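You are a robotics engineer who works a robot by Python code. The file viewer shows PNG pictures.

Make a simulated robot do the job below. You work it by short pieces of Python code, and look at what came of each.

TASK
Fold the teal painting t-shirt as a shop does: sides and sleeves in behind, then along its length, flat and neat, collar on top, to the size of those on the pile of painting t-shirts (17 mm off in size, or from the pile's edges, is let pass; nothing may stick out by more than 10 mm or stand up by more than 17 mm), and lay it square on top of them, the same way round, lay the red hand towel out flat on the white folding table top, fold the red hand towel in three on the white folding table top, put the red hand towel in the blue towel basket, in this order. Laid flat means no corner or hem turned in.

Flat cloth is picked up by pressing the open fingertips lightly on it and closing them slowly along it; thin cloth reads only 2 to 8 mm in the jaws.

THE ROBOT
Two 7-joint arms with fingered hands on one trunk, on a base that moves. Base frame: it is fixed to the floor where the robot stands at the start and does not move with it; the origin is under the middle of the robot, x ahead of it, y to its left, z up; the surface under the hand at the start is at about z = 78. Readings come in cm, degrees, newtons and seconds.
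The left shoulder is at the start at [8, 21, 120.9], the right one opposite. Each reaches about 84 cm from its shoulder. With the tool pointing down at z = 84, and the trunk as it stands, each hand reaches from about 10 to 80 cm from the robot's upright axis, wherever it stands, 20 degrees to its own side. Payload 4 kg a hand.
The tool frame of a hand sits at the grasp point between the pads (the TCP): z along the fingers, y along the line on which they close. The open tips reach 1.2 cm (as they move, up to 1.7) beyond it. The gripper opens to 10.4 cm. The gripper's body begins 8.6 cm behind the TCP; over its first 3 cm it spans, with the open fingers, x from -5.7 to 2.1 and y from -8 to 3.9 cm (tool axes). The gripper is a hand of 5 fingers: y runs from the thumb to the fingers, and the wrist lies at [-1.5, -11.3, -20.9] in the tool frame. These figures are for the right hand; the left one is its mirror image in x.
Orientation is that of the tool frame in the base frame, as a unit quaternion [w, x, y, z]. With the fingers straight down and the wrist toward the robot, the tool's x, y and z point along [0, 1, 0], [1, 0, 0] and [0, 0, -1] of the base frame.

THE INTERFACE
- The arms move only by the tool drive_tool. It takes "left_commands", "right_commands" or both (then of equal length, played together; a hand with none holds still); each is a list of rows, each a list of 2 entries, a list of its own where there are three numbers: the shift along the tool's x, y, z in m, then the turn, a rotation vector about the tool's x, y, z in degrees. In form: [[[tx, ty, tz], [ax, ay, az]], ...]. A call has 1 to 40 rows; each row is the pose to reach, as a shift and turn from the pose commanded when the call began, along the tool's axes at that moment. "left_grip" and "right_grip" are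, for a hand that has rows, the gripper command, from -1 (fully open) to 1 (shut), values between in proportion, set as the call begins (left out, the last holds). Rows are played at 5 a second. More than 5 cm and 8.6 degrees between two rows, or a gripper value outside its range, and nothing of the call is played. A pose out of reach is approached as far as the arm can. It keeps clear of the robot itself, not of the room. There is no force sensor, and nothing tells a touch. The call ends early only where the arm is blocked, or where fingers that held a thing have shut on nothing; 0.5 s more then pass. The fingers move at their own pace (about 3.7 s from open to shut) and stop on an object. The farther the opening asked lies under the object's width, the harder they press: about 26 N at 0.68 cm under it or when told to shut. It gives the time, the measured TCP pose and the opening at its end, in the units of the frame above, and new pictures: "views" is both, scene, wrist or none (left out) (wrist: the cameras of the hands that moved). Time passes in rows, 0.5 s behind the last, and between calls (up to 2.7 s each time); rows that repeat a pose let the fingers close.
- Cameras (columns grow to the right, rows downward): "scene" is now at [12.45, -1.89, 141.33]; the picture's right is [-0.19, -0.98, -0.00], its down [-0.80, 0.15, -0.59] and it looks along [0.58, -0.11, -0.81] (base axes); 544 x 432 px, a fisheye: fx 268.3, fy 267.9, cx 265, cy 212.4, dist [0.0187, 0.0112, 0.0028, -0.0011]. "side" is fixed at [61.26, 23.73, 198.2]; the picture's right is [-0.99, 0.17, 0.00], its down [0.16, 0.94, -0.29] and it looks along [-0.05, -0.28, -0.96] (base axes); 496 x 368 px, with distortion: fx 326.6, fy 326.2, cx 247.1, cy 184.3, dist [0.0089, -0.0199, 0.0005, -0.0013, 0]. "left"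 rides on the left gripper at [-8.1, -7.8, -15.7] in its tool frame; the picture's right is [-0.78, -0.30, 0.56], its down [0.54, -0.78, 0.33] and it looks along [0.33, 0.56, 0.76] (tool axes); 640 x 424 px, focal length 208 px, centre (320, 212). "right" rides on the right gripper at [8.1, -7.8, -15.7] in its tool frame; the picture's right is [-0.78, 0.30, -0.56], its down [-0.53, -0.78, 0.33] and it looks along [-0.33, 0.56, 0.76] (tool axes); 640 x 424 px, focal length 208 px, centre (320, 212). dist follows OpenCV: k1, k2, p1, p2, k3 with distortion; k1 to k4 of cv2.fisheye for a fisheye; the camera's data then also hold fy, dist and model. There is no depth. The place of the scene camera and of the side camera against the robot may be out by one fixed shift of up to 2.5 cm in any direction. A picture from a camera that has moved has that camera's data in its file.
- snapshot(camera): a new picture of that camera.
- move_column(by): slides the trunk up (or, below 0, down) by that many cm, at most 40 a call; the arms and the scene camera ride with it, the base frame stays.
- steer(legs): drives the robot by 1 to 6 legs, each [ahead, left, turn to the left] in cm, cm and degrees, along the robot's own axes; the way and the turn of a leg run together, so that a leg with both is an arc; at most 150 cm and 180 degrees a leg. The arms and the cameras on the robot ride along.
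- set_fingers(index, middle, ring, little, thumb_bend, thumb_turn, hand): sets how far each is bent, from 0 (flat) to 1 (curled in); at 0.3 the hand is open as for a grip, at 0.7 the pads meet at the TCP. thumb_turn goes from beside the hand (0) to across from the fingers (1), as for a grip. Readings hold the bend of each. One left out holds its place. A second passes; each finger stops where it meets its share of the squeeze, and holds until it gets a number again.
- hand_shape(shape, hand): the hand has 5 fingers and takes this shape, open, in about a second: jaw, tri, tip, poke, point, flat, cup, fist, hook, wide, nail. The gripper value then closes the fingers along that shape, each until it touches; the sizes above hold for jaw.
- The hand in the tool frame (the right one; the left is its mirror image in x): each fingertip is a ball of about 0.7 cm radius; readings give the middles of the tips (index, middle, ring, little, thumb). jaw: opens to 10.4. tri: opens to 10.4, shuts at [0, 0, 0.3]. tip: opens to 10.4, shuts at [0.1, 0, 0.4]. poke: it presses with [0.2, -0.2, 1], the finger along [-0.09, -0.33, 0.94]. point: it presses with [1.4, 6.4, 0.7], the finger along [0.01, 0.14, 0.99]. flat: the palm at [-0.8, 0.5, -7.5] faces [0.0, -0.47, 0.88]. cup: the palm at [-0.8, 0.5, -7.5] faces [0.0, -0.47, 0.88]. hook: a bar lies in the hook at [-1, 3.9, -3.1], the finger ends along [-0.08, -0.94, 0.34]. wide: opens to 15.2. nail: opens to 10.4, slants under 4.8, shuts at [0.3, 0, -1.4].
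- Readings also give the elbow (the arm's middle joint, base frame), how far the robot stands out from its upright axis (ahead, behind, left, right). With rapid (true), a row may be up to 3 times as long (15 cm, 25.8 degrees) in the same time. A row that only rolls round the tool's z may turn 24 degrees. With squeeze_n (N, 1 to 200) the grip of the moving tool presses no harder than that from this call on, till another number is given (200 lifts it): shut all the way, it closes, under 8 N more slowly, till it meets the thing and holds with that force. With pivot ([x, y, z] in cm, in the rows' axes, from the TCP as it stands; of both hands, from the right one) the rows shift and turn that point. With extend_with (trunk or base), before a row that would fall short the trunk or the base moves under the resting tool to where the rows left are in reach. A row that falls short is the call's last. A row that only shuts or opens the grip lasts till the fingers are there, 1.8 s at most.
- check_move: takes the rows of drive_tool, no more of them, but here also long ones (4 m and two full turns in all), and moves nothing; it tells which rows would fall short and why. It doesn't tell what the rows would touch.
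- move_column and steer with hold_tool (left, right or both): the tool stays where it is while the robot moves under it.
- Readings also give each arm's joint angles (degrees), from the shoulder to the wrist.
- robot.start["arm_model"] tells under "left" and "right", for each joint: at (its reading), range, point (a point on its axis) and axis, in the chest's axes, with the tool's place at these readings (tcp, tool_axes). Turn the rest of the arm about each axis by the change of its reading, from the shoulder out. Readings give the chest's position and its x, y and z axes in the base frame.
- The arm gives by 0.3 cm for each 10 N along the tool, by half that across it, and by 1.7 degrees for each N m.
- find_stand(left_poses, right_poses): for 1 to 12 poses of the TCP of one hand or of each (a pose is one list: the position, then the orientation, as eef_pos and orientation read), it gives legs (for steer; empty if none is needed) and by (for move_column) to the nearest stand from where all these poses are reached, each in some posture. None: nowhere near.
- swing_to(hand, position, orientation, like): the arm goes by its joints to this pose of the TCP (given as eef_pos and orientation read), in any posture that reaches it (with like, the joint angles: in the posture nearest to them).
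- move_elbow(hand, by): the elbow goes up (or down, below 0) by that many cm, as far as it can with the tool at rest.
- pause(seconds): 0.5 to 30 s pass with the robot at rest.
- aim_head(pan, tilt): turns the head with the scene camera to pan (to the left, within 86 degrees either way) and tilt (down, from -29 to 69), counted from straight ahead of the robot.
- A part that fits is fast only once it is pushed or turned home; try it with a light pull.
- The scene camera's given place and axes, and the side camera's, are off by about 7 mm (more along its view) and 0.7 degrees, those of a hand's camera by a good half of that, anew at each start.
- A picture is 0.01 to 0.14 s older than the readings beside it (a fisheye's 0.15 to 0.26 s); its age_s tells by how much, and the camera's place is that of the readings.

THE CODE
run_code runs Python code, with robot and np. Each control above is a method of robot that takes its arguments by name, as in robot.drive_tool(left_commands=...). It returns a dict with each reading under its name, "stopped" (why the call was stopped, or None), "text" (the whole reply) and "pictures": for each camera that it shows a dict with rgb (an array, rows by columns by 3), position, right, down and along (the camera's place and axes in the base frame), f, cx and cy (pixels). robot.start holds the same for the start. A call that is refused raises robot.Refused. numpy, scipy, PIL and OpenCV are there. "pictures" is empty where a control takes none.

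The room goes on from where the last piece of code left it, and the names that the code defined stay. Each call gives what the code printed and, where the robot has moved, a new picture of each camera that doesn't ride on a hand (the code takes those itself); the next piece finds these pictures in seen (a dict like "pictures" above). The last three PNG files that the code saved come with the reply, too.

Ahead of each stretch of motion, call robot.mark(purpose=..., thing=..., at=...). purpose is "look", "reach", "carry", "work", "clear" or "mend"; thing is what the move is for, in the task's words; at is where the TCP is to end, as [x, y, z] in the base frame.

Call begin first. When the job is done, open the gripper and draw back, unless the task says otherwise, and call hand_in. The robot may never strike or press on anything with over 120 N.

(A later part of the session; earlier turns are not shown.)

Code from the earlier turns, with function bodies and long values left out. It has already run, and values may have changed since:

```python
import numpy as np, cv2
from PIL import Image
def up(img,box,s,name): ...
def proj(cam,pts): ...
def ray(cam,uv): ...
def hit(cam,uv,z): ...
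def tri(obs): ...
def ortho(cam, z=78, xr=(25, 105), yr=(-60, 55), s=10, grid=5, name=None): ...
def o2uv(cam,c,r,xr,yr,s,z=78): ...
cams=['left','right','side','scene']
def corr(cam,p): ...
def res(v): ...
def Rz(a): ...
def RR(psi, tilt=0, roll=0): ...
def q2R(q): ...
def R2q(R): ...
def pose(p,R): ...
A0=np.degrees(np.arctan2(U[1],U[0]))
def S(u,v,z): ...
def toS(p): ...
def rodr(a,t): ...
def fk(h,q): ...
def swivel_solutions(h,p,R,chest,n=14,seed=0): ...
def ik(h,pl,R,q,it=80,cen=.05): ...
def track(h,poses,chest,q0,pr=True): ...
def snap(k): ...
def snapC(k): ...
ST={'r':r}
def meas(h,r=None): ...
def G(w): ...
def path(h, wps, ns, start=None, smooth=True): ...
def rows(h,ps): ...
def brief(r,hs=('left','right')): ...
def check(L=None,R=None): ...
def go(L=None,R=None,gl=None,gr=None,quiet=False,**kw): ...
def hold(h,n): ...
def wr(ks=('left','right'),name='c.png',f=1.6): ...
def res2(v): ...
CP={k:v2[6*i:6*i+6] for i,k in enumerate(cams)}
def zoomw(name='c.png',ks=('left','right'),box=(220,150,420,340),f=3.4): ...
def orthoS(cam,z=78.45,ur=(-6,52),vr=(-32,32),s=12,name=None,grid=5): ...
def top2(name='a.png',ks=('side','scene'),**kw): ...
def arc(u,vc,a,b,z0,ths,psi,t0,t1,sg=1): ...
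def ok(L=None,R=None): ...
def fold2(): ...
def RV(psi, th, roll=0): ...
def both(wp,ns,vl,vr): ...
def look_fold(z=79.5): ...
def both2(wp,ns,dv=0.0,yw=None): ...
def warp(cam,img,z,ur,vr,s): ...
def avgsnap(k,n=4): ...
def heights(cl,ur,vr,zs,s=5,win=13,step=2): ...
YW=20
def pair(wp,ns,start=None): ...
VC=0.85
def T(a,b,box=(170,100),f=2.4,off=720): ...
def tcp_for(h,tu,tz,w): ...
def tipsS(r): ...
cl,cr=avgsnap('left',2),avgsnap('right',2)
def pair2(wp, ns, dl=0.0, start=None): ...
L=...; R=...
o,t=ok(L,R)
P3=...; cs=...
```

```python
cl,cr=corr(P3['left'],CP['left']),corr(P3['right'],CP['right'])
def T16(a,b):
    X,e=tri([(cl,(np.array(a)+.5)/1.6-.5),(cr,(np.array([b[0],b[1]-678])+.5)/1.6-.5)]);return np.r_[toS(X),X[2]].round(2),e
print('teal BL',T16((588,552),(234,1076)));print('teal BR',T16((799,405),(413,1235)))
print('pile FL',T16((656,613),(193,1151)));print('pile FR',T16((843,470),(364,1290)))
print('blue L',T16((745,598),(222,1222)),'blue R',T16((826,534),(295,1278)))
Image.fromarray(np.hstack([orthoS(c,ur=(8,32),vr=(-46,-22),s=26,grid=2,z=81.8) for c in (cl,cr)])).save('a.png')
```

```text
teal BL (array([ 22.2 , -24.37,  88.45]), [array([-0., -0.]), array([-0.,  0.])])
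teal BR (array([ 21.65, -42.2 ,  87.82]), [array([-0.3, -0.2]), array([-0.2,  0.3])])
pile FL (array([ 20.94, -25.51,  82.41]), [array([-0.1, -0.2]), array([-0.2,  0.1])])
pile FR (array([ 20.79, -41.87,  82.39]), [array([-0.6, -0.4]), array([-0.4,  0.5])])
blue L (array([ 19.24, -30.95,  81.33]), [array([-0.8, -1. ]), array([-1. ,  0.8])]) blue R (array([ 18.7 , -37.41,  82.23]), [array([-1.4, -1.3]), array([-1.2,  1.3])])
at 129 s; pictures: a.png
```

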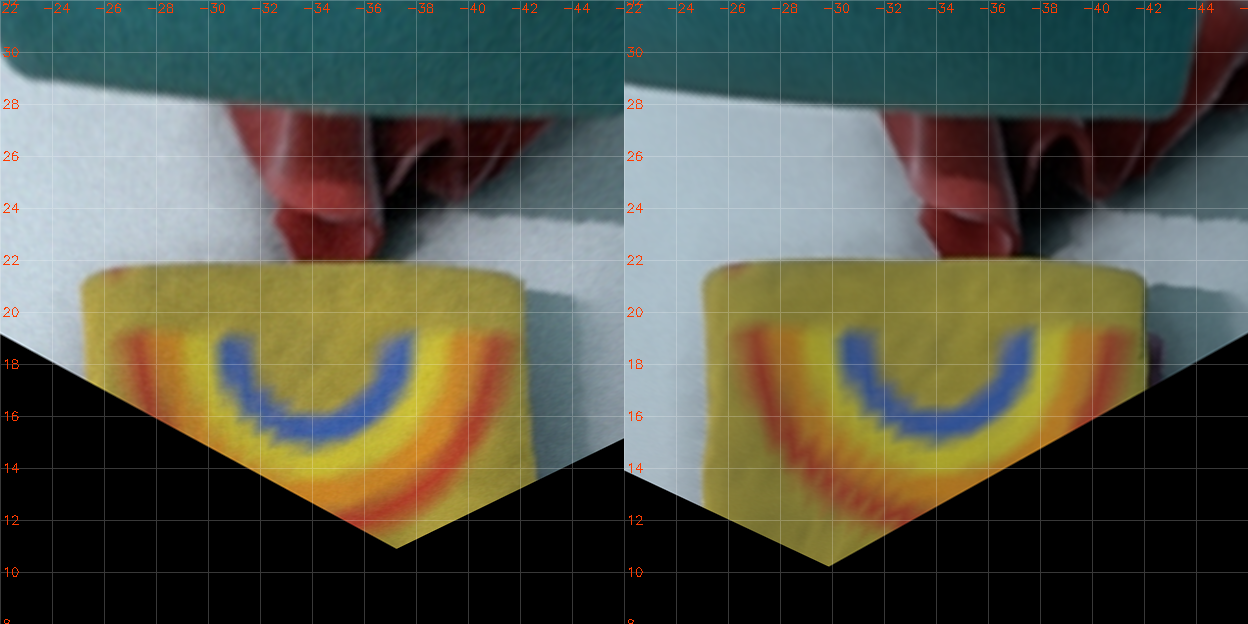

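```python
L,R=pair2([(18.3,-33.9,6.55,96.6,43,0.7,-1.6),(14.3,-33.85,6.55,94,44,1.1,-1.3),(10.4,-33.75,6.55,90.3,45,1.4,-.9),(8.0,-33.7,6.55,86.8,47,1.55,-.5)],[4,3,3,3])
o,t=ok(L,R);print(t)
def look_pile(z=83.5):
    cs={k:avgsnap(k,2) for k in ('side','scene')}
    Image.fromarray(np.hstack([orthoS(cs[k],ur=(-4,28),vr=(-48,-19),s=22,grid=2,z=z) for k in cs])).save('a.png');return cs
if o:
    r=go(L,R);P3=wr();cs=look_pile()
```

```text
every row is in reach
t 133.0 stopped None chest z 120.79
  left [ 44.01 -18.97  86.59] dev [-0.02  0.05  0.04] [ 0.1 -0.1 -0.1] w 1.29 bend [0.64, 0.65, 0.67, 0.68, 0.75, 1.0] q [ -71   32   40   57 -112  -23   95] el [1.9, 12.7, 94.6]
    tips z [87.55 87.33 87.38 88.27 86.18] y [1.58, 1.33, 1.13, 1.15, -0.47]
  right [ 41.84 -32.02  87.12] dev [-0.03  0.01  0.07] [ 0.2  0.1 -0.1] w 0.42 bend [0.68, 0.7, 0.71, 0.71, 0.67, 1.0] q [  82   56 -108   74    7   28   47] el [-7.7, -39.5, 104.6]
    tips z [87.58 87.38 87.28 88.11 86.24] y [0.98, 0.72, 0.27, 0.28, -1.03]
at 134 s; pictures: scene, side, c.png, a.png
```

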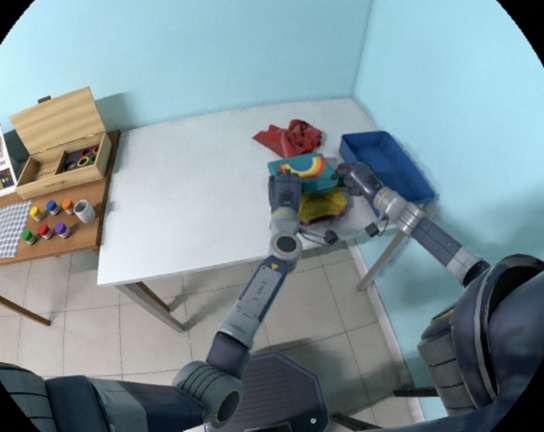

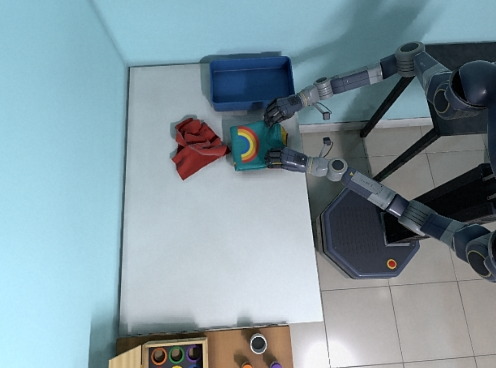

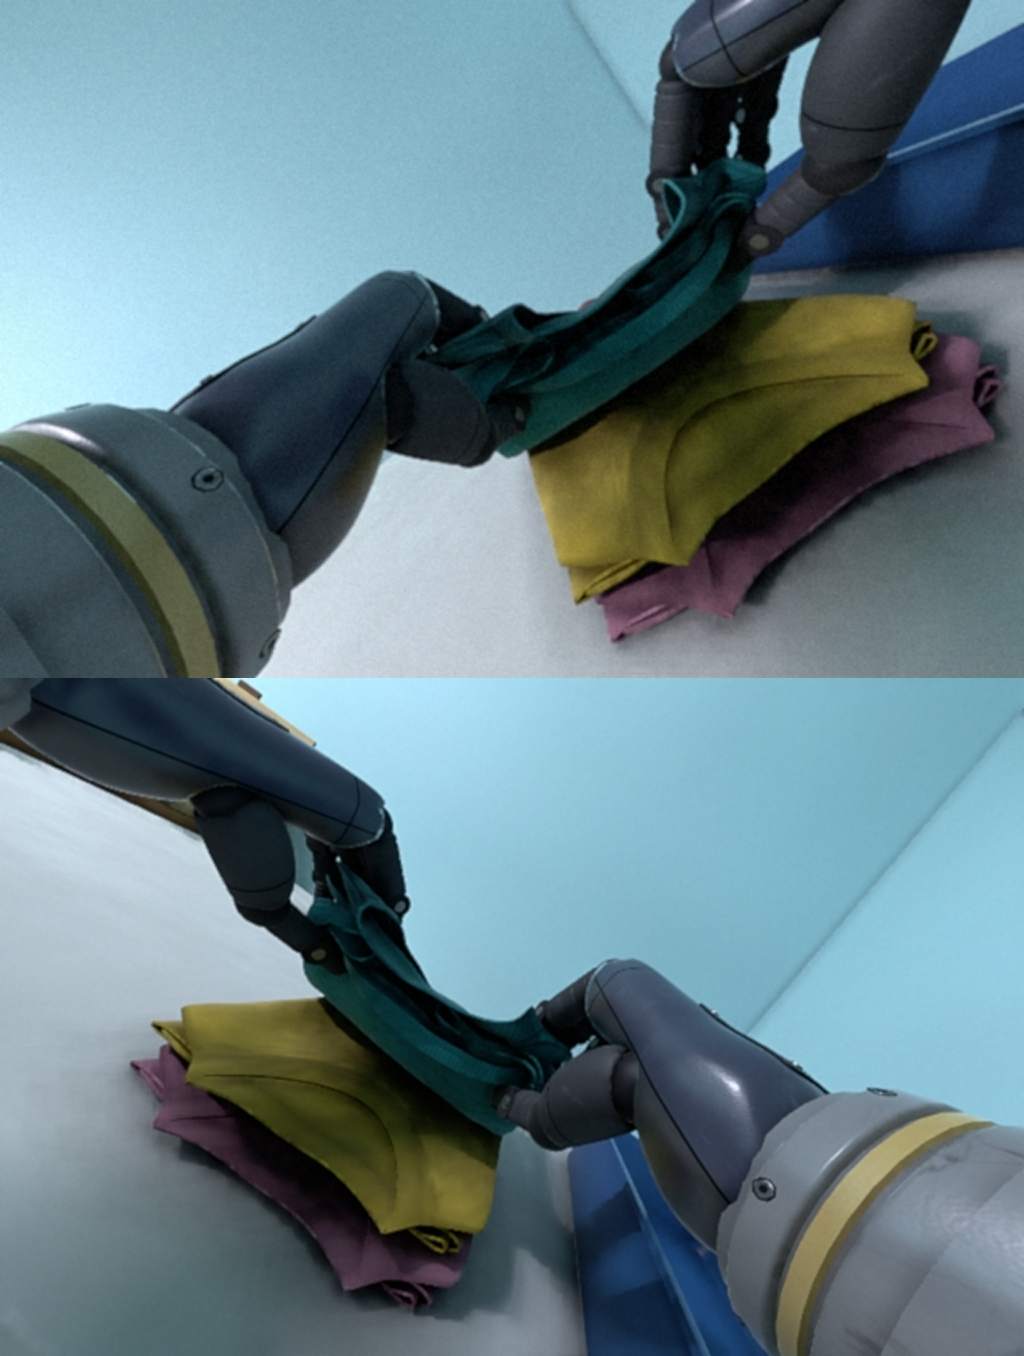

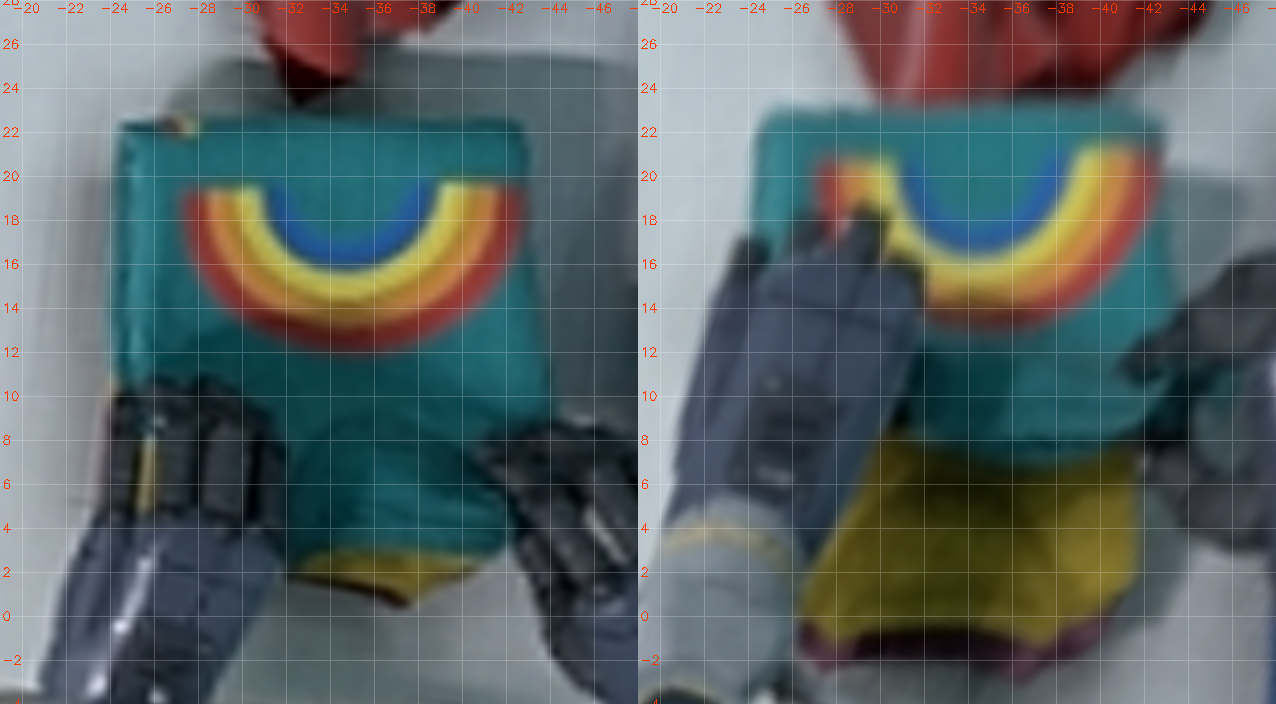

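```python
L,R=pair2([(6.55,-33.65,6.55,83.75,48,1.5,0)],[5])
o,t=ok(L,R);print(t)
if o:
    r=go(L,R);P3=wr();cs=look_pile();tipsS(r)
```

```text
every row is in reach
t 135.7 stopped None chest z 120.79
  left [ 42.58 -18.95  83.83] dev [ 0.02 -0.05  0.08] [-0.1  0.1 -0.1] w 1.29 bend [0.64, 0.65, 0.67, 0.68, 0.75, 1.0] q [ -69   29   33   52 -118  -28  106] el [2.4, 14.2, 93.8]
    tips z [84.82 84.58 84.62 85.49 83.42] y [1.58, 1.33, 1.13, 1.15, -0.47]
  right [ 40.41 -31.84  83.89] dev [-0.04  0.07  0.14] [ 0.2 -0.2  0. ] w 0.28 bend [0.67, 0.7, 0.71, 0.71, 0.67, 1.0] q [  84   51 -109   69    5   33   44] el [-8.4, -38.0, 102.5]
    tips z [84.32 84.18 83.93 84.87 83.08] y [0.93, 0.69, 0.14, 0.28, -0.86]
left [[8.3, -28.1, 84.8], [8.8, -26.5, 84.6], [9.1, -24.7, 84.6], [8.6, -23.2, 85.5], [7.1, -27.1, 83.4]]
right [[6.6, -39.7, 84.3], [6.7, -40.8, 84.2], [6.9, -42.7, 83.9], [6.6, -44.5, 84.9], [5.4, -40.3, 83.1]]
at 136 s; pictures: scene, side, c.png, a.png
```

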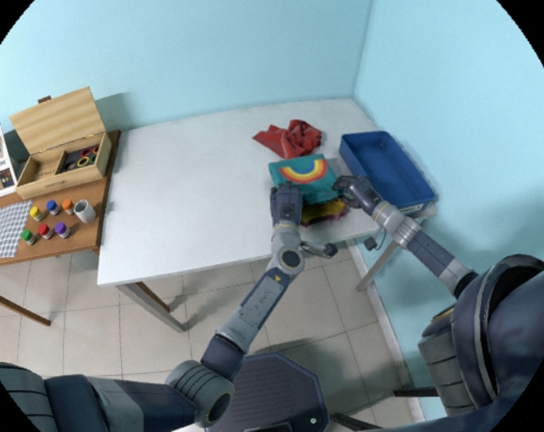

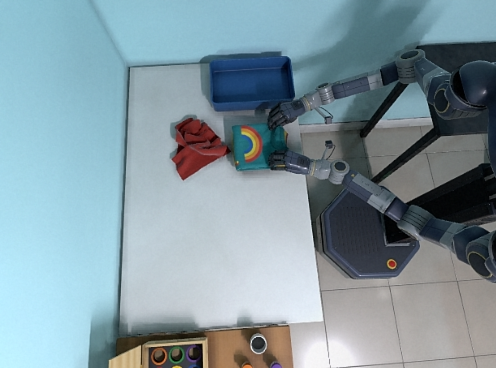

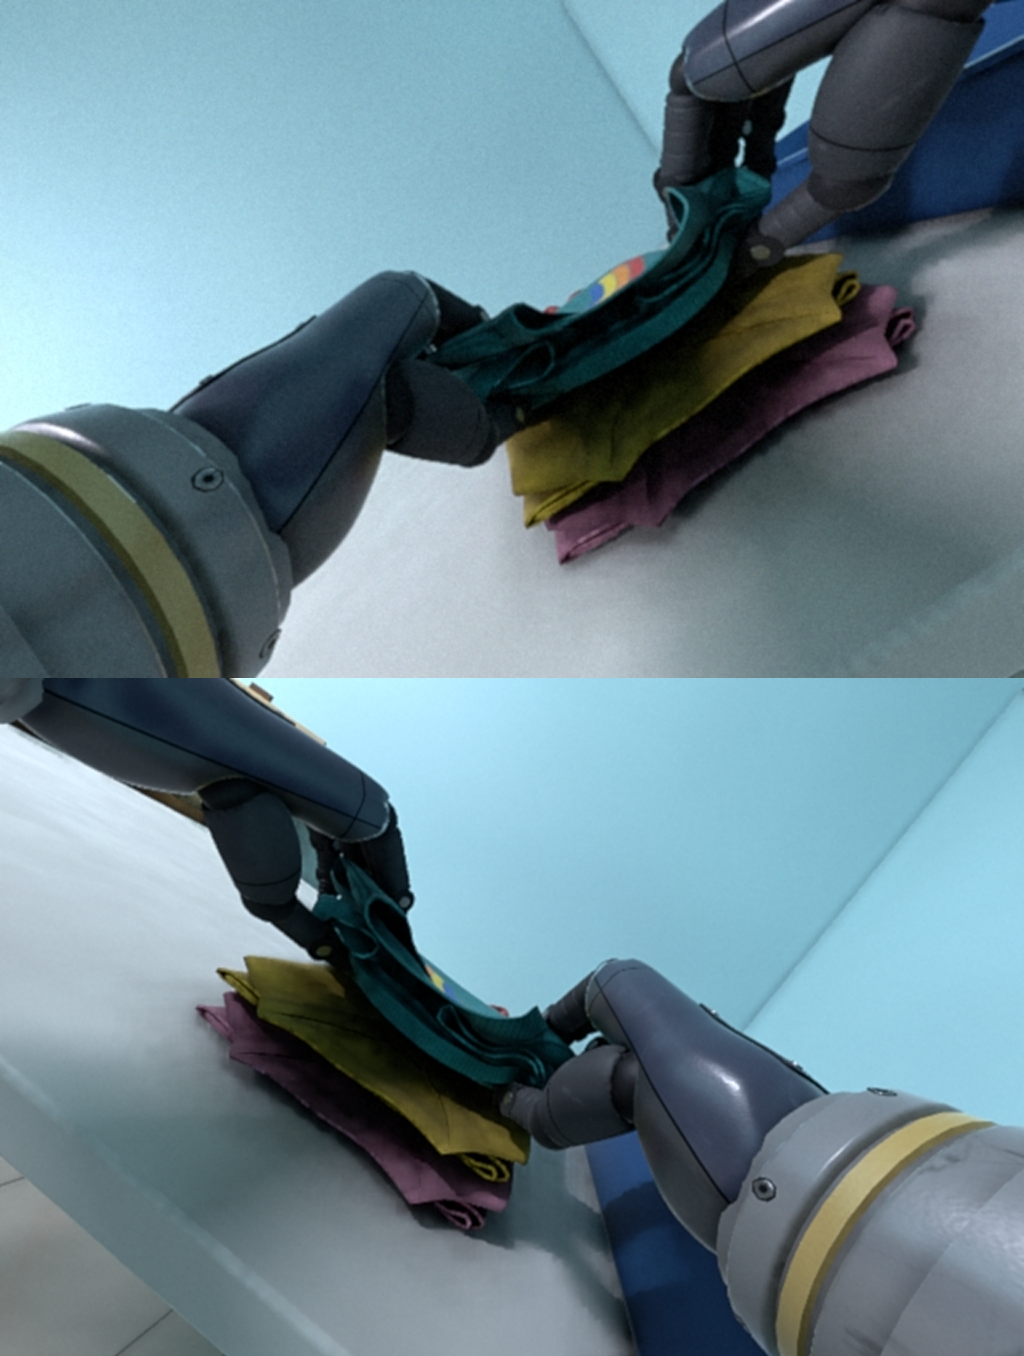

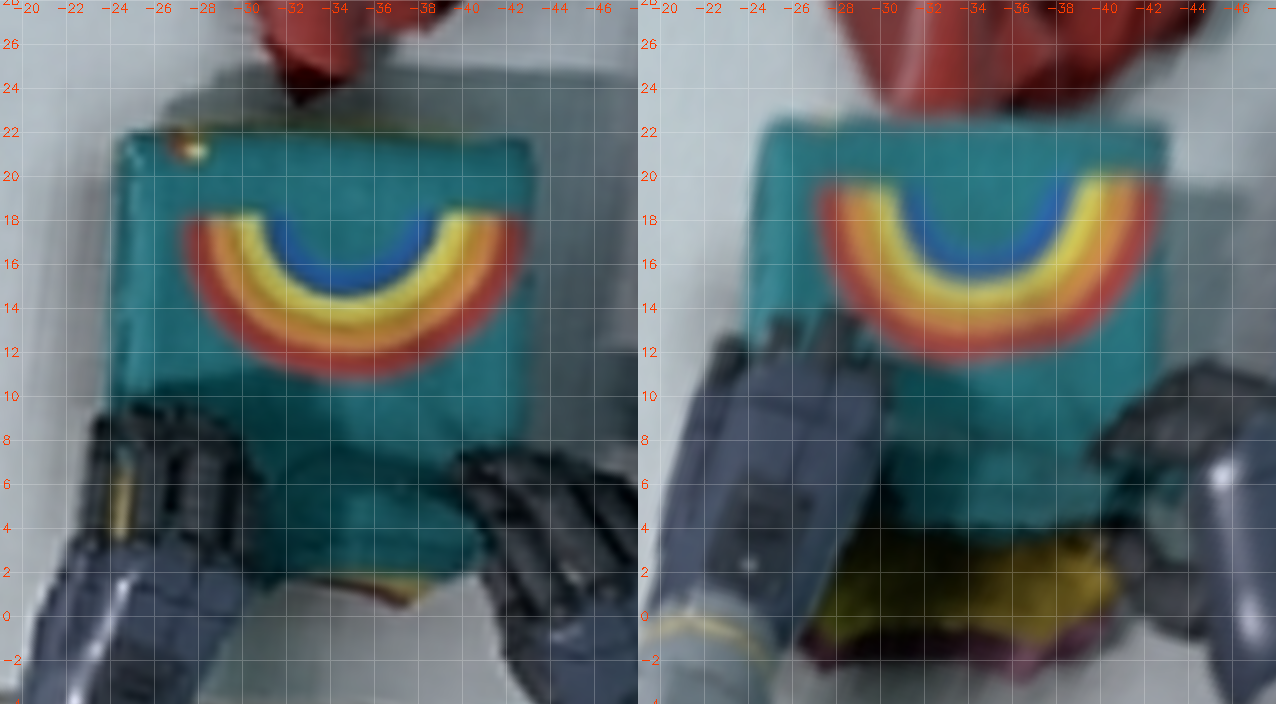

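```python
robot.mark(purpose='clear',thing='folded teal painting t-shirt',at=list(map(float,S(1.2,-27,85))))
L,R=pair2([(6.5,-33.65,6.55,84.6,48,1.5,0),(6.2,-33.65,6.55,85.3,48,1.4,0),(1.0,-33.65,6.55,85.1,44,0.4,0)],[1,3,6])
o,t=ok(L,R);print(t)
if o:
    r=go(L,R,gl=G(3.2),gr=G(3.2));P3=wr();cs=look_pile();tipsS(r)
```

```text
every row is in reach
t 138.5 stopped None chest z 120.86
  left [ 36.49 -18.59  85.14] dev [0.02 0.02 0.04] [ 0.  -0.3 -0.2] w 3.08 bend [0.57, 0.57, 0.57, 0.58, 0.58, 1.0] q [ -88   26   48   66 -102  -30   86] el [-2.4, 15.5, 93.3]
    tips z [86.52 86.47 86.8  87.7  83.27] y [2.41, 2.3, 2.37, 2.47, -2.4]
  right [ 35.4  -31.68  85.15] dev [-0.06 -0.    0.05] [-0.1 -0.4 -0.1] w 3.3 bend [0.57, 0.58, 0.58, 0.58, 0.57, 1.0] q [  95   57 -117   81    4   28   46] el [-13.1, -38.8, 105.2]
    tips z [86.42 86.45 86.75 87.93 83.18] y [2.24, 2.27, 2.3, 2.61, -2.39]
left [[2.9, -28.4, 86.5], [3.4, -26.7, 86.5], [3.8, -25.0, 86.8], [3.6, -23.5, 87.7], [-0.2, -26.6, 83.3]]
right [[2.3, -39.0, 86.4], [2.9, -40.6, 86.4], [3.3, -42.3, 86.8], [3.1, -43.9, 87.9], [-0.6, -40.7, 83.2]]
at 139 s; pictures: scene, side, c.png, a.png
```

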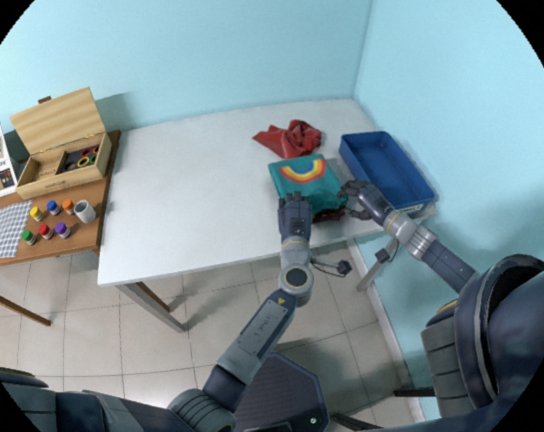

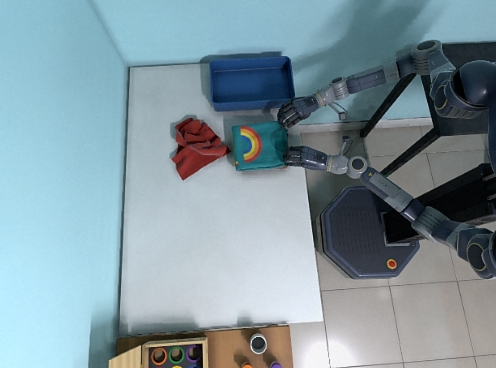

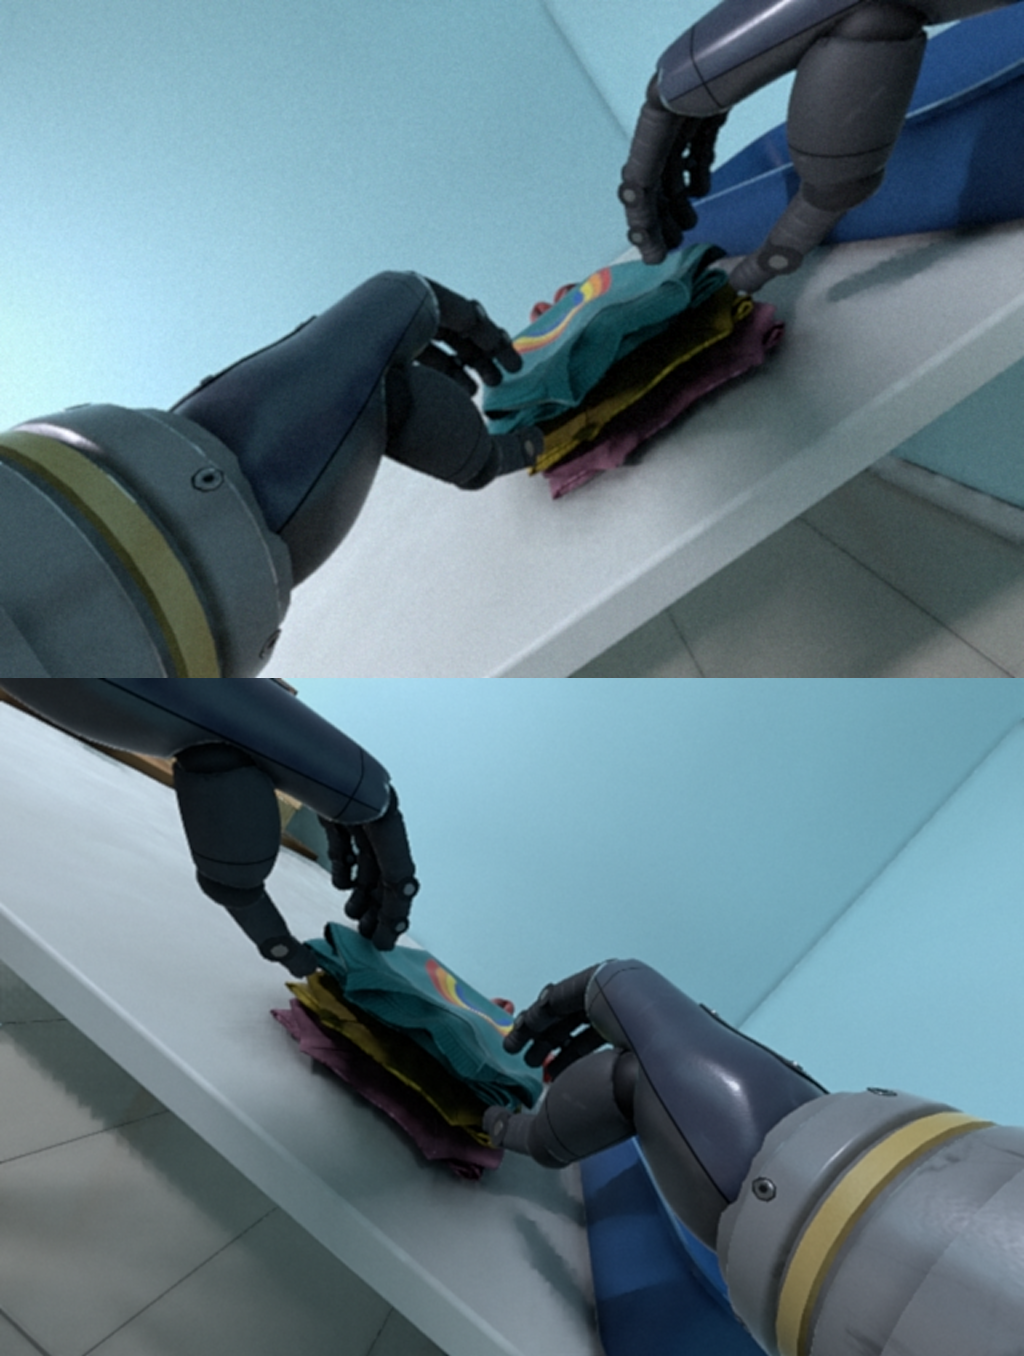

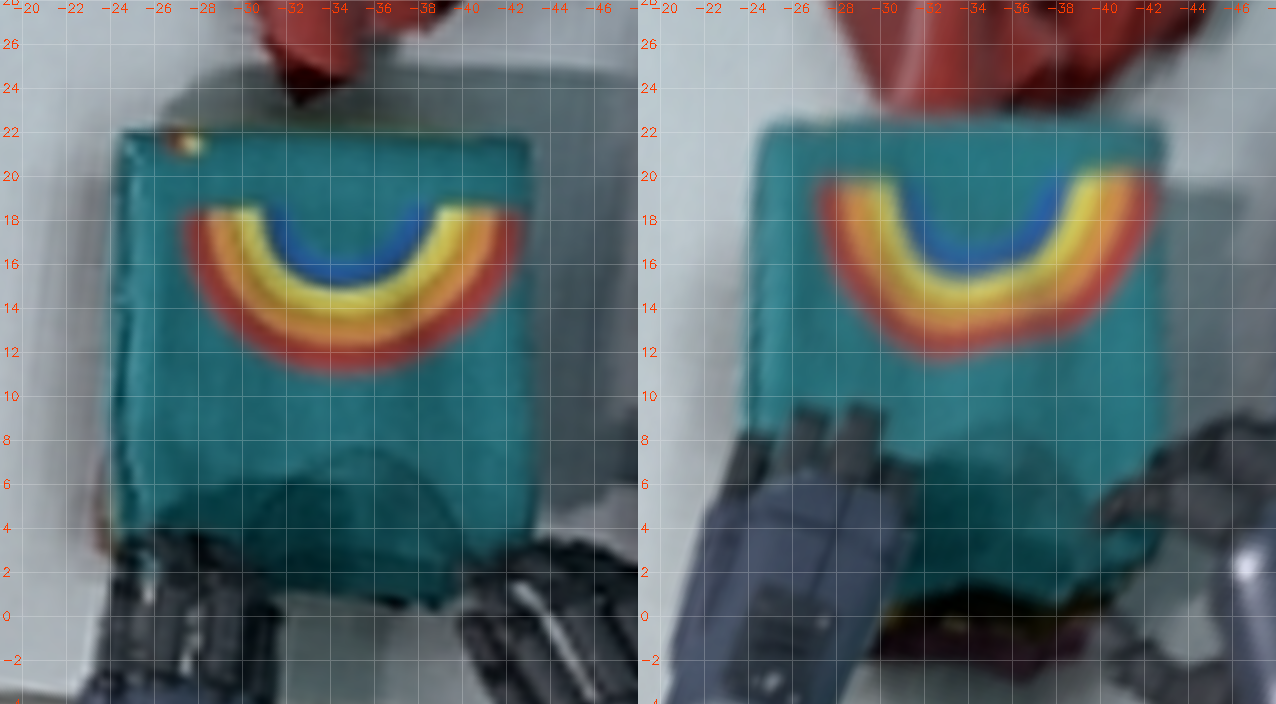

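```python
AV={k:avgsnap(k,3) for k in cams}
heights([AV['side'],AV['scene']],(0,24),(-45,-23),np.arange(80,88,.1))
cl,cr=AV['left'],AV['right']
Image.fromarray(np.vstack([cv2.resize(cl['rgb'][140:320,290:500],None,fx=4.5,fy=4.5,interpolation=cv2.INTER_CUBIC),cv2.resize(cr['rgb'][140:320,150:360],None,fx=4.5,fy=4.5,interpolation=cv2.INTER_CUBIC)])).save('b.png')
```

```text
u\v    -24   -26   -28   -30   -32   -34   -36   -38   -40   -42   -44
  23  83.7     .     .     .     .     .     .     .     .     .     .
  21  82.7  83.5     .     .     .     .     .     .     .     .  84.6
  19  82.8  82.2  84.8  84.7  84.3     .  84.9  85.1  85.0     .     .
  17  85.3  84.9  83.9  83.8  83.9  84.2  84.5  84.8  85.2  85.0     .
  15  83.8  84.2  84.1  83.9  83.8  84.0  84.3  84.5  85.5     .     .
  13  85.2  84.6  84.1  83.9  83.8  84.2  84.6  84.5  84.8  84.2  81.4
  11  85.4  84.6     .  83.9  83.9  84.4  84.7  84.6  84.4  83.0     .
   9  87.3  81.3     .     .  84.5  84.7     .     .  84.6  83.3     .
   7  84.3     .     .     .  84.4  84.6  84.5  84.1  83.9     .     .
   5     .     .     .     .     .     .     .     .     .     .     .
   3     .     .     .     .     .     .  81.4  81.1     .     .     .
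   1  82.3     .     .     .     .     .     .     .     .     .     .
at 139 s; pictures: b.png
```

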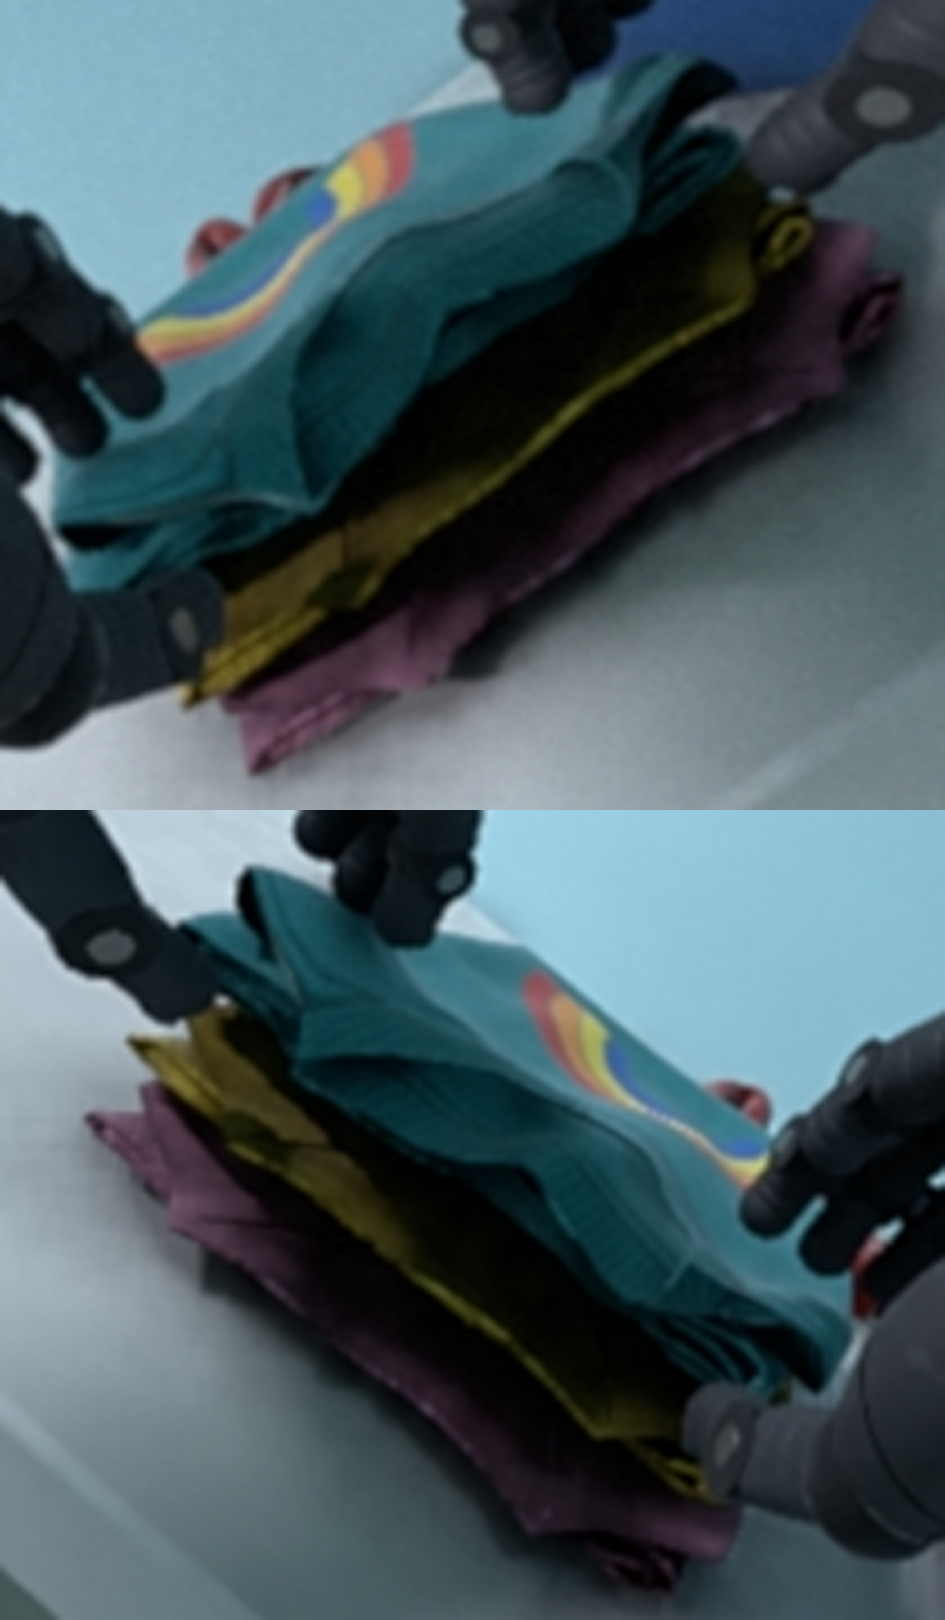

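```python
def TZ(a,b):
    X,e=tri([(cl,np.array([290+(a[0]+.5)/4.5-.5,140+(a[1]+.5)/4.5-.5])),(cr,np.array([150+(b[0]+.5)/4.5-.5,140+(b[1]-810+.5)/4.5-.5]))]);return np.r_[toS(X),X[2]].round(2),e
for n,a,b in [('tipR',(610,158),(688,1262)),('tipL',(313,513),(295,1072)),('shL',(55,522),(248,868)),('shR',(738,85),(818,1390)),('hemL',(68,575),(182,928)),('hemR',(745,150),(780,1385)),('Y tipR',(750,305),(598,1437)),('Y hemL',(187,703),(130,1042)),('P hemL',(255,772),(87,1115)),('P tipR',(838,393),(535,1532))]: print(n,TZ(a,b))
```

```text
tipR (array([  0.14, -38.19,  85.1 ]), [array([-0.6, -0.7]), array([-0.6,  0.7])])
tipL (array([ -0.14, -29.6 ,  83.28]), [array([-0.7, -1. ]), array([-0.8,  0.8])])
shL (array([  1.87, -25.32,  85.56]), [array([ 0., -0.]), array([-0.,  0.])])
shR (array([  1.75, -42.15,  84.09]), [array([-0.6, -0.6]), array([-0.5,  0.7])])
hemL (array([  1.85, -24.85,  84.03]), [array([3.2, 3.6]), array([ 2.8, -3.6])])
hemR (array([  1.55, -41.38,  83.35]), [array([-3. , -3.8]), array([-3.1,  3.4])])
Y tipR (array([  0.15, -38.93,  80.95]), [array([-0.7, -0.7]), array([-0.6,  0.7])])
Y hemL (array([  2.09, -24.99,  80.51]), [array([-0.2, -0.3]), array([-0.2,  0.2])])
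P hemL (array([  1.69, -25.27,  78.58]), [array([-0.6, -1. ]), array([-0.9,  0.7])])
P tipR (array([ -0.47, -39.09,  78.76]), [array([-1., -1.]), array([-0.8,  1. ])])
at 139 s; pictures: none, as the robot has not moved
```

```python
robot.mark(purpose='work',thing='folded teal painting t-shirt (press its collar end flat)',at=list(map(float,S(0.3,-27,82.5))))
def at_index(h,u,v,z,th,yw=20):
    sg=1 if h=='left' else -1;Rm=RR(A0-sg*yw,th);t=np.array(ST['r'][h+'_fingertips'][0])
    return (S(u,v,z)-Rm@t,Rm)
L=path('left',[at_index('left',2.5,-28.3,85,36),at_index('left',2.5,-28.3,83.2,32)],[3,3]);R=path('right',[at_index('right',2.5,-38.7,85,36),at_index('right',2.5,-38.7,83.2,32)],[3,3])
o,t=ok(L,R);print(t)
if o:
    r=go(L,R);tipsS(r);zoomw(name='b.png',box=(150,120,490,340),f=2.1)
```

```text
every row is in reach
t 140.4 stopped None chest z 120.88
  left [ 35.73 -18.49  82.71] dev [-0.13 -0.07  0.43] [-0.3 -0.2 -0.4] w 3.14 bend [0.57, 0.56, 0.57, 0.58, 0.58, 1.0] q [-91  31  57  67 -80 -30  60] el [-3.5, 13.0, 94.7]
    tips z [83.65 83.78 84.02 85.   81.19] y [2.41, 2.64, 2.42, 2.47, -2.4]
  right [ 35.36 -31.4   82.67] dev [-0.02  0.05  0.31] [ 0.1 -0.4  0.3] w 3.36 bend [0.57, 0.57, 0.58, 0.58, 0.57, 1.0] q [  88   64 -121   83    5   18   52] el [-10.2, -41.5, 108.9]
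    tips z [83.57 83.6  84.   85.19 81.03] y [2.38, 2.36, 2.5, 2.61, -2.39]
left [[2.4, -28.4, 83.6], [3.2, -26.7, 83.8], [3.3, -25.1, 84.0], [3.3, -23.6, 85.0], [-1.3, -26.4, 81.2]]
right [[2.6, -38.6, 83.6], [3.1, -40.2, 83.6], [3.6, -41.8, 84.0], [3.6, -43.4, 85.2], [-1.0, -40.6, 81.0]]
at 141 s; pictures: scene, side, b.png
```

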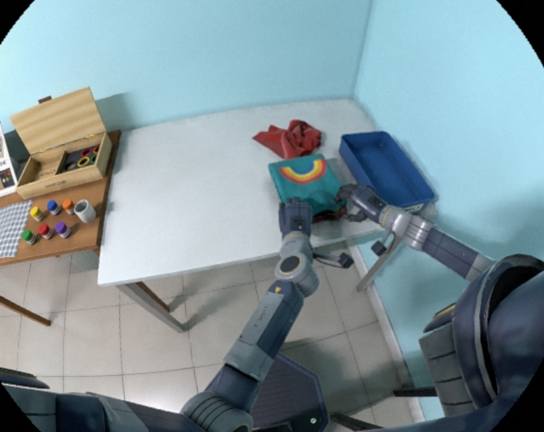

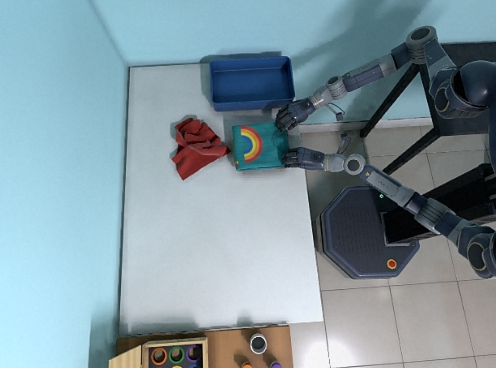

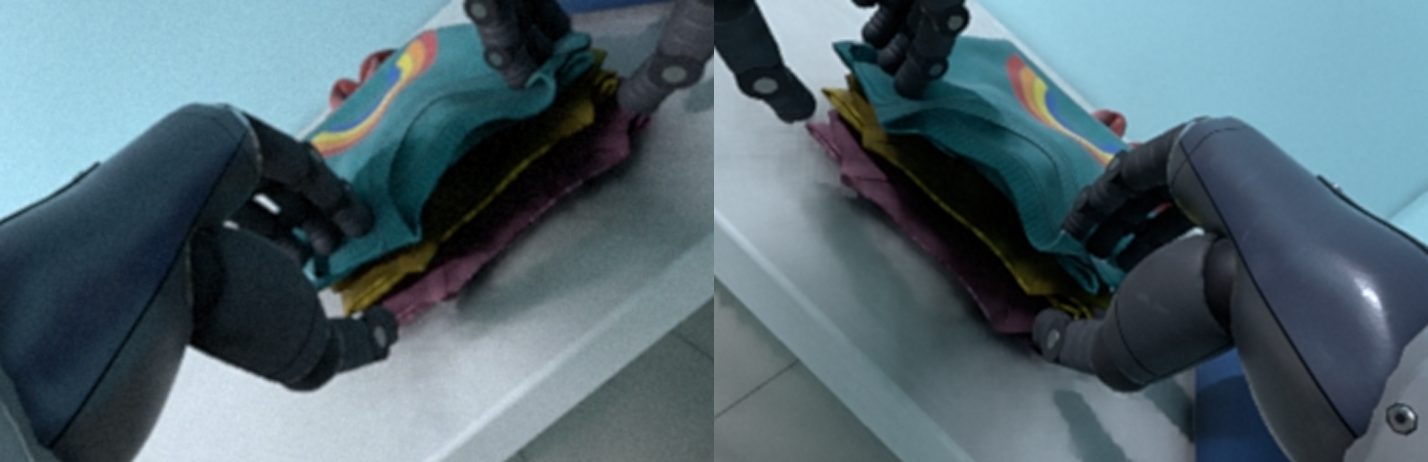

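```python
R=path('right',[at_index('right',2.4,-38.6,84.3,32),at_index('right',0.9,-38.4,84.0,31),at_index('right',0.1,-38.4,82.8,30),at_index('right',-1.4,-38.4,82.6,30),at_index('right',-1.6,-38.4,87,28)],[2,2,2,2,3])
L=path('left',[at_index('left',2.5,-28.3,85,32),at_index('left',1.5,-24,89,25)],[3,8])
o,t=ok(L,R);print(t)
if o:
    r=go(L,R);P3=wr();cs=look_pile(84)
```

```text
every row is in reach
t 145.5 stopped None chest z 120.84
  left [ 34.97 -14.09  88.38] dev [-0.01 -0.05  0.02] [-0.2 -0.1  0.1] w 3.11 bend [0.58, 0.58, 0.58, 0.58, 0.59, 1.0] q [-94  30  58  86 -51 -44  29] el [-4.2, 13.8, 94.4]
    tips z [89.05 88.94 89.43 90.47 87.11] y [2.3, 2.3, 2.42, 2.47, -2.4]
  right [ 31.1  -31.03  86.26] dev [-0.02  0.01 -0.01] [0. 0. 0.] w 3.22 bend [0.58, 0.58, 0.58, 0.58, 0.57, 1.0] q [  94   75 -125   97    7   12   56] el [-13.3, -42.6, 114.4]
    tips z [86.99 87.04 87.32 88.65 84.77] y [2.32, 2.33, 2.27, 2.61, -2.39]
at 145 s; pictures: scene, side, c.png, a.png
```

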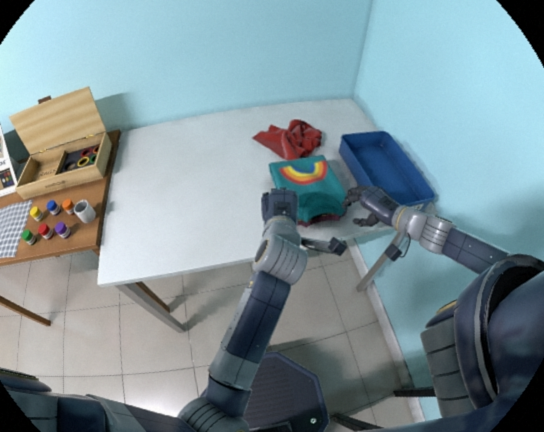

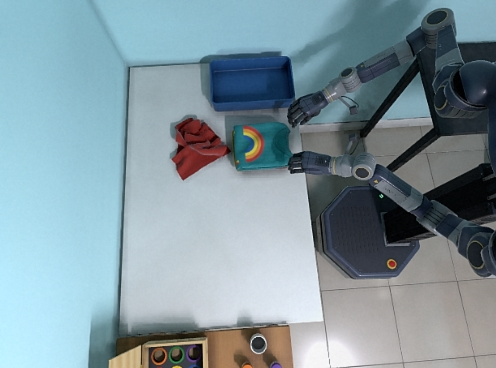

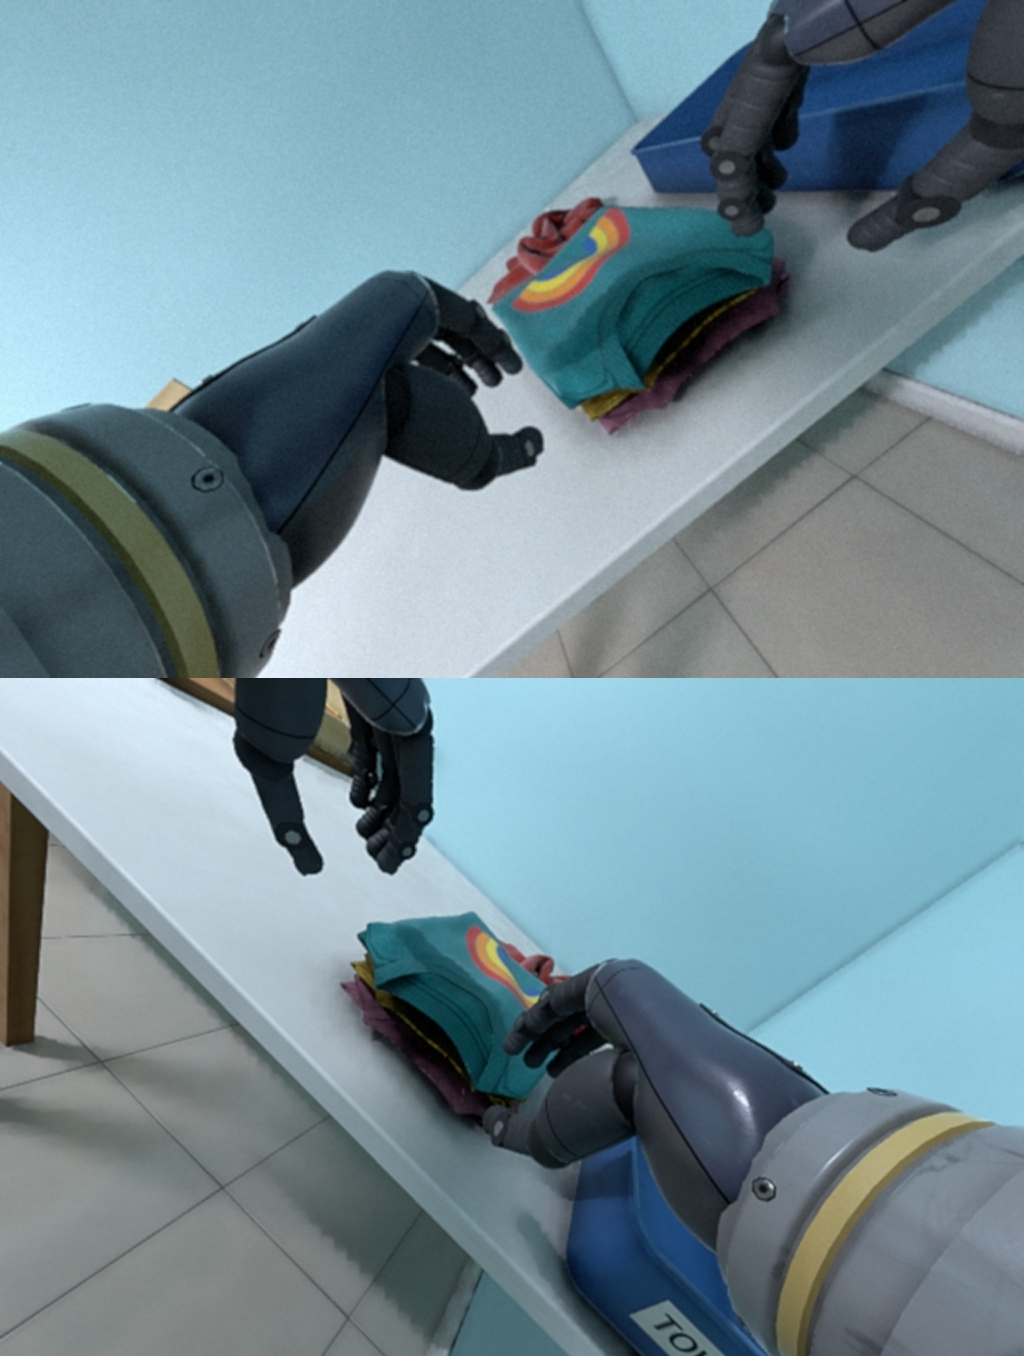

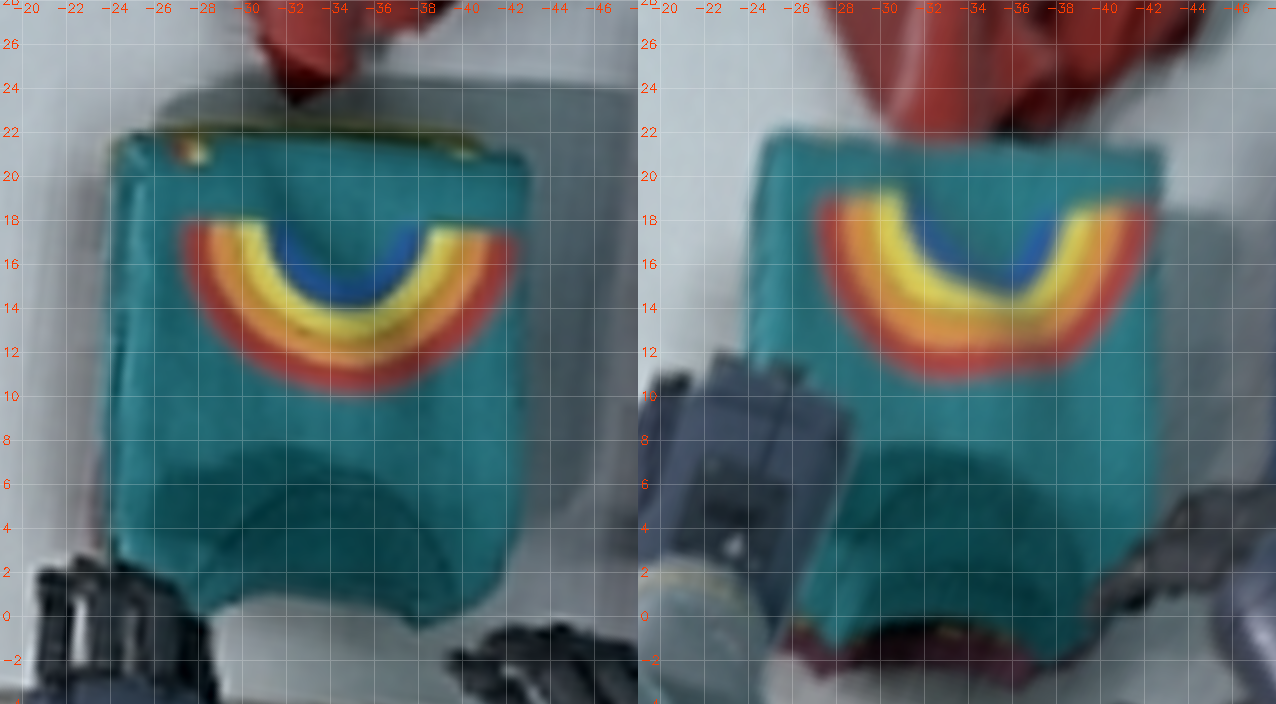

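```python
AV={k:avgsnap(k,3) for k in cams}
zs=np.arange(80,88,.1)
heights([AV['side'],AV['scene']],(-2,24),(-45,-23),zs)
heights([AV['side'],AV['left']],(-2,24),(-45,-23),zs)
cl,cr=AV['left'],AV['right']
Image.fromarray(np.vstack([cv2.resize(cl['rgb'][110:290,290:500],None,fx=4.5,fy=4.5,interpolation=cv2.INTER_CUBIC),cv2.resize(cr['rgb'][110:290,180:390],None,fx=4.5,fy=4.5,interpolation=cv2.INTER_CUBIC)])).save('b.png')
```

```text
u\v    -24   -26   -28   -30   -32   -34   -36   -38   -40   -42   -44
  23  83.9     .     .     .     .     .     .     .     .     .     .
  21  81.8  83.7     .     .     .  84.2  84.3     .     .  84.1     .
  19  83.5  83.1  85.1  85.2  84.6  85.1  84.6  84.9     .     .  84.9
  17  83.3  85.3  85.0  85.0  85.0     .  84.6  84.8  85.1  85.0     .
  15  83.6  84.4  84.1  84.5  85.0  85.0  84.5  84.4  85.5  85.2     .
  13  85.6  84.6  84.1  84.1  84.8  84.9  84.6  84.4  85.0  85.0     .
  11     .     .     .  84.0  84.3  84.8  84.9  84.4  84.5  83.6  80.3
   9     .     .     .  84.3  84.2  84.7  84.9  84.7  84.6  83.7  80.5
   7     .     .     .  84.2  84.1  84.4  84.3     .  85.0  82.4  85.9
   5     .     .     .  84.7  84.8     .  84.1  84.0     .     .     .
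   3     .     .  84.4     .     .     .     .     .     .     .     .
   1     .     .     .     .     .     .     .     .     .     .     .
  -1     .     .     .     .  80.0     .     .     .  81.4     .     .
u\v    -24   -26   -28   -30   -32   -34   -36   -38   -40   -42   -44
  23     .     .     .     .     .     .     .     .     .     .     .
  21     .     .     .     .     .  84.3     .     .     .  86.9     .
  19     .     .  85.2  85.3  84.8  84.7     .  85.0     .     .     .
  17     .  85.2  85.2  85.3  85.2     .  84.3  84.8  85.2  85.4     .
  15  86.2  85.0  84.5  85.1  85.2  85.1     .  84.2  85.0     .     .
  13     .  84.9  84.4  84.3     .  85.1     .  84.3  84.7     .     .
  11     .  84.9  84.4  84.2  84.4     .     .  84.4  84.4     .     .
   9     .  84.9  84.2  84.3  84.3  84.6  84.9  84.7     .     .     .
   7  82.6  81.0  84.3  84.3  84.3  84.7  84.8     .  87.9     .  80.3
   5  81.3     .  84.3     .     .     .     .     .     .     .     .
   3     .     .     .     .     .     .     .     .     .     .     .
   1     .     .     .     .     .     .     .     .     .     .     .
  -1     .     .     .     .     .     .     .     .  87.1     .     .
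at 145 s; pictures: b.png
```

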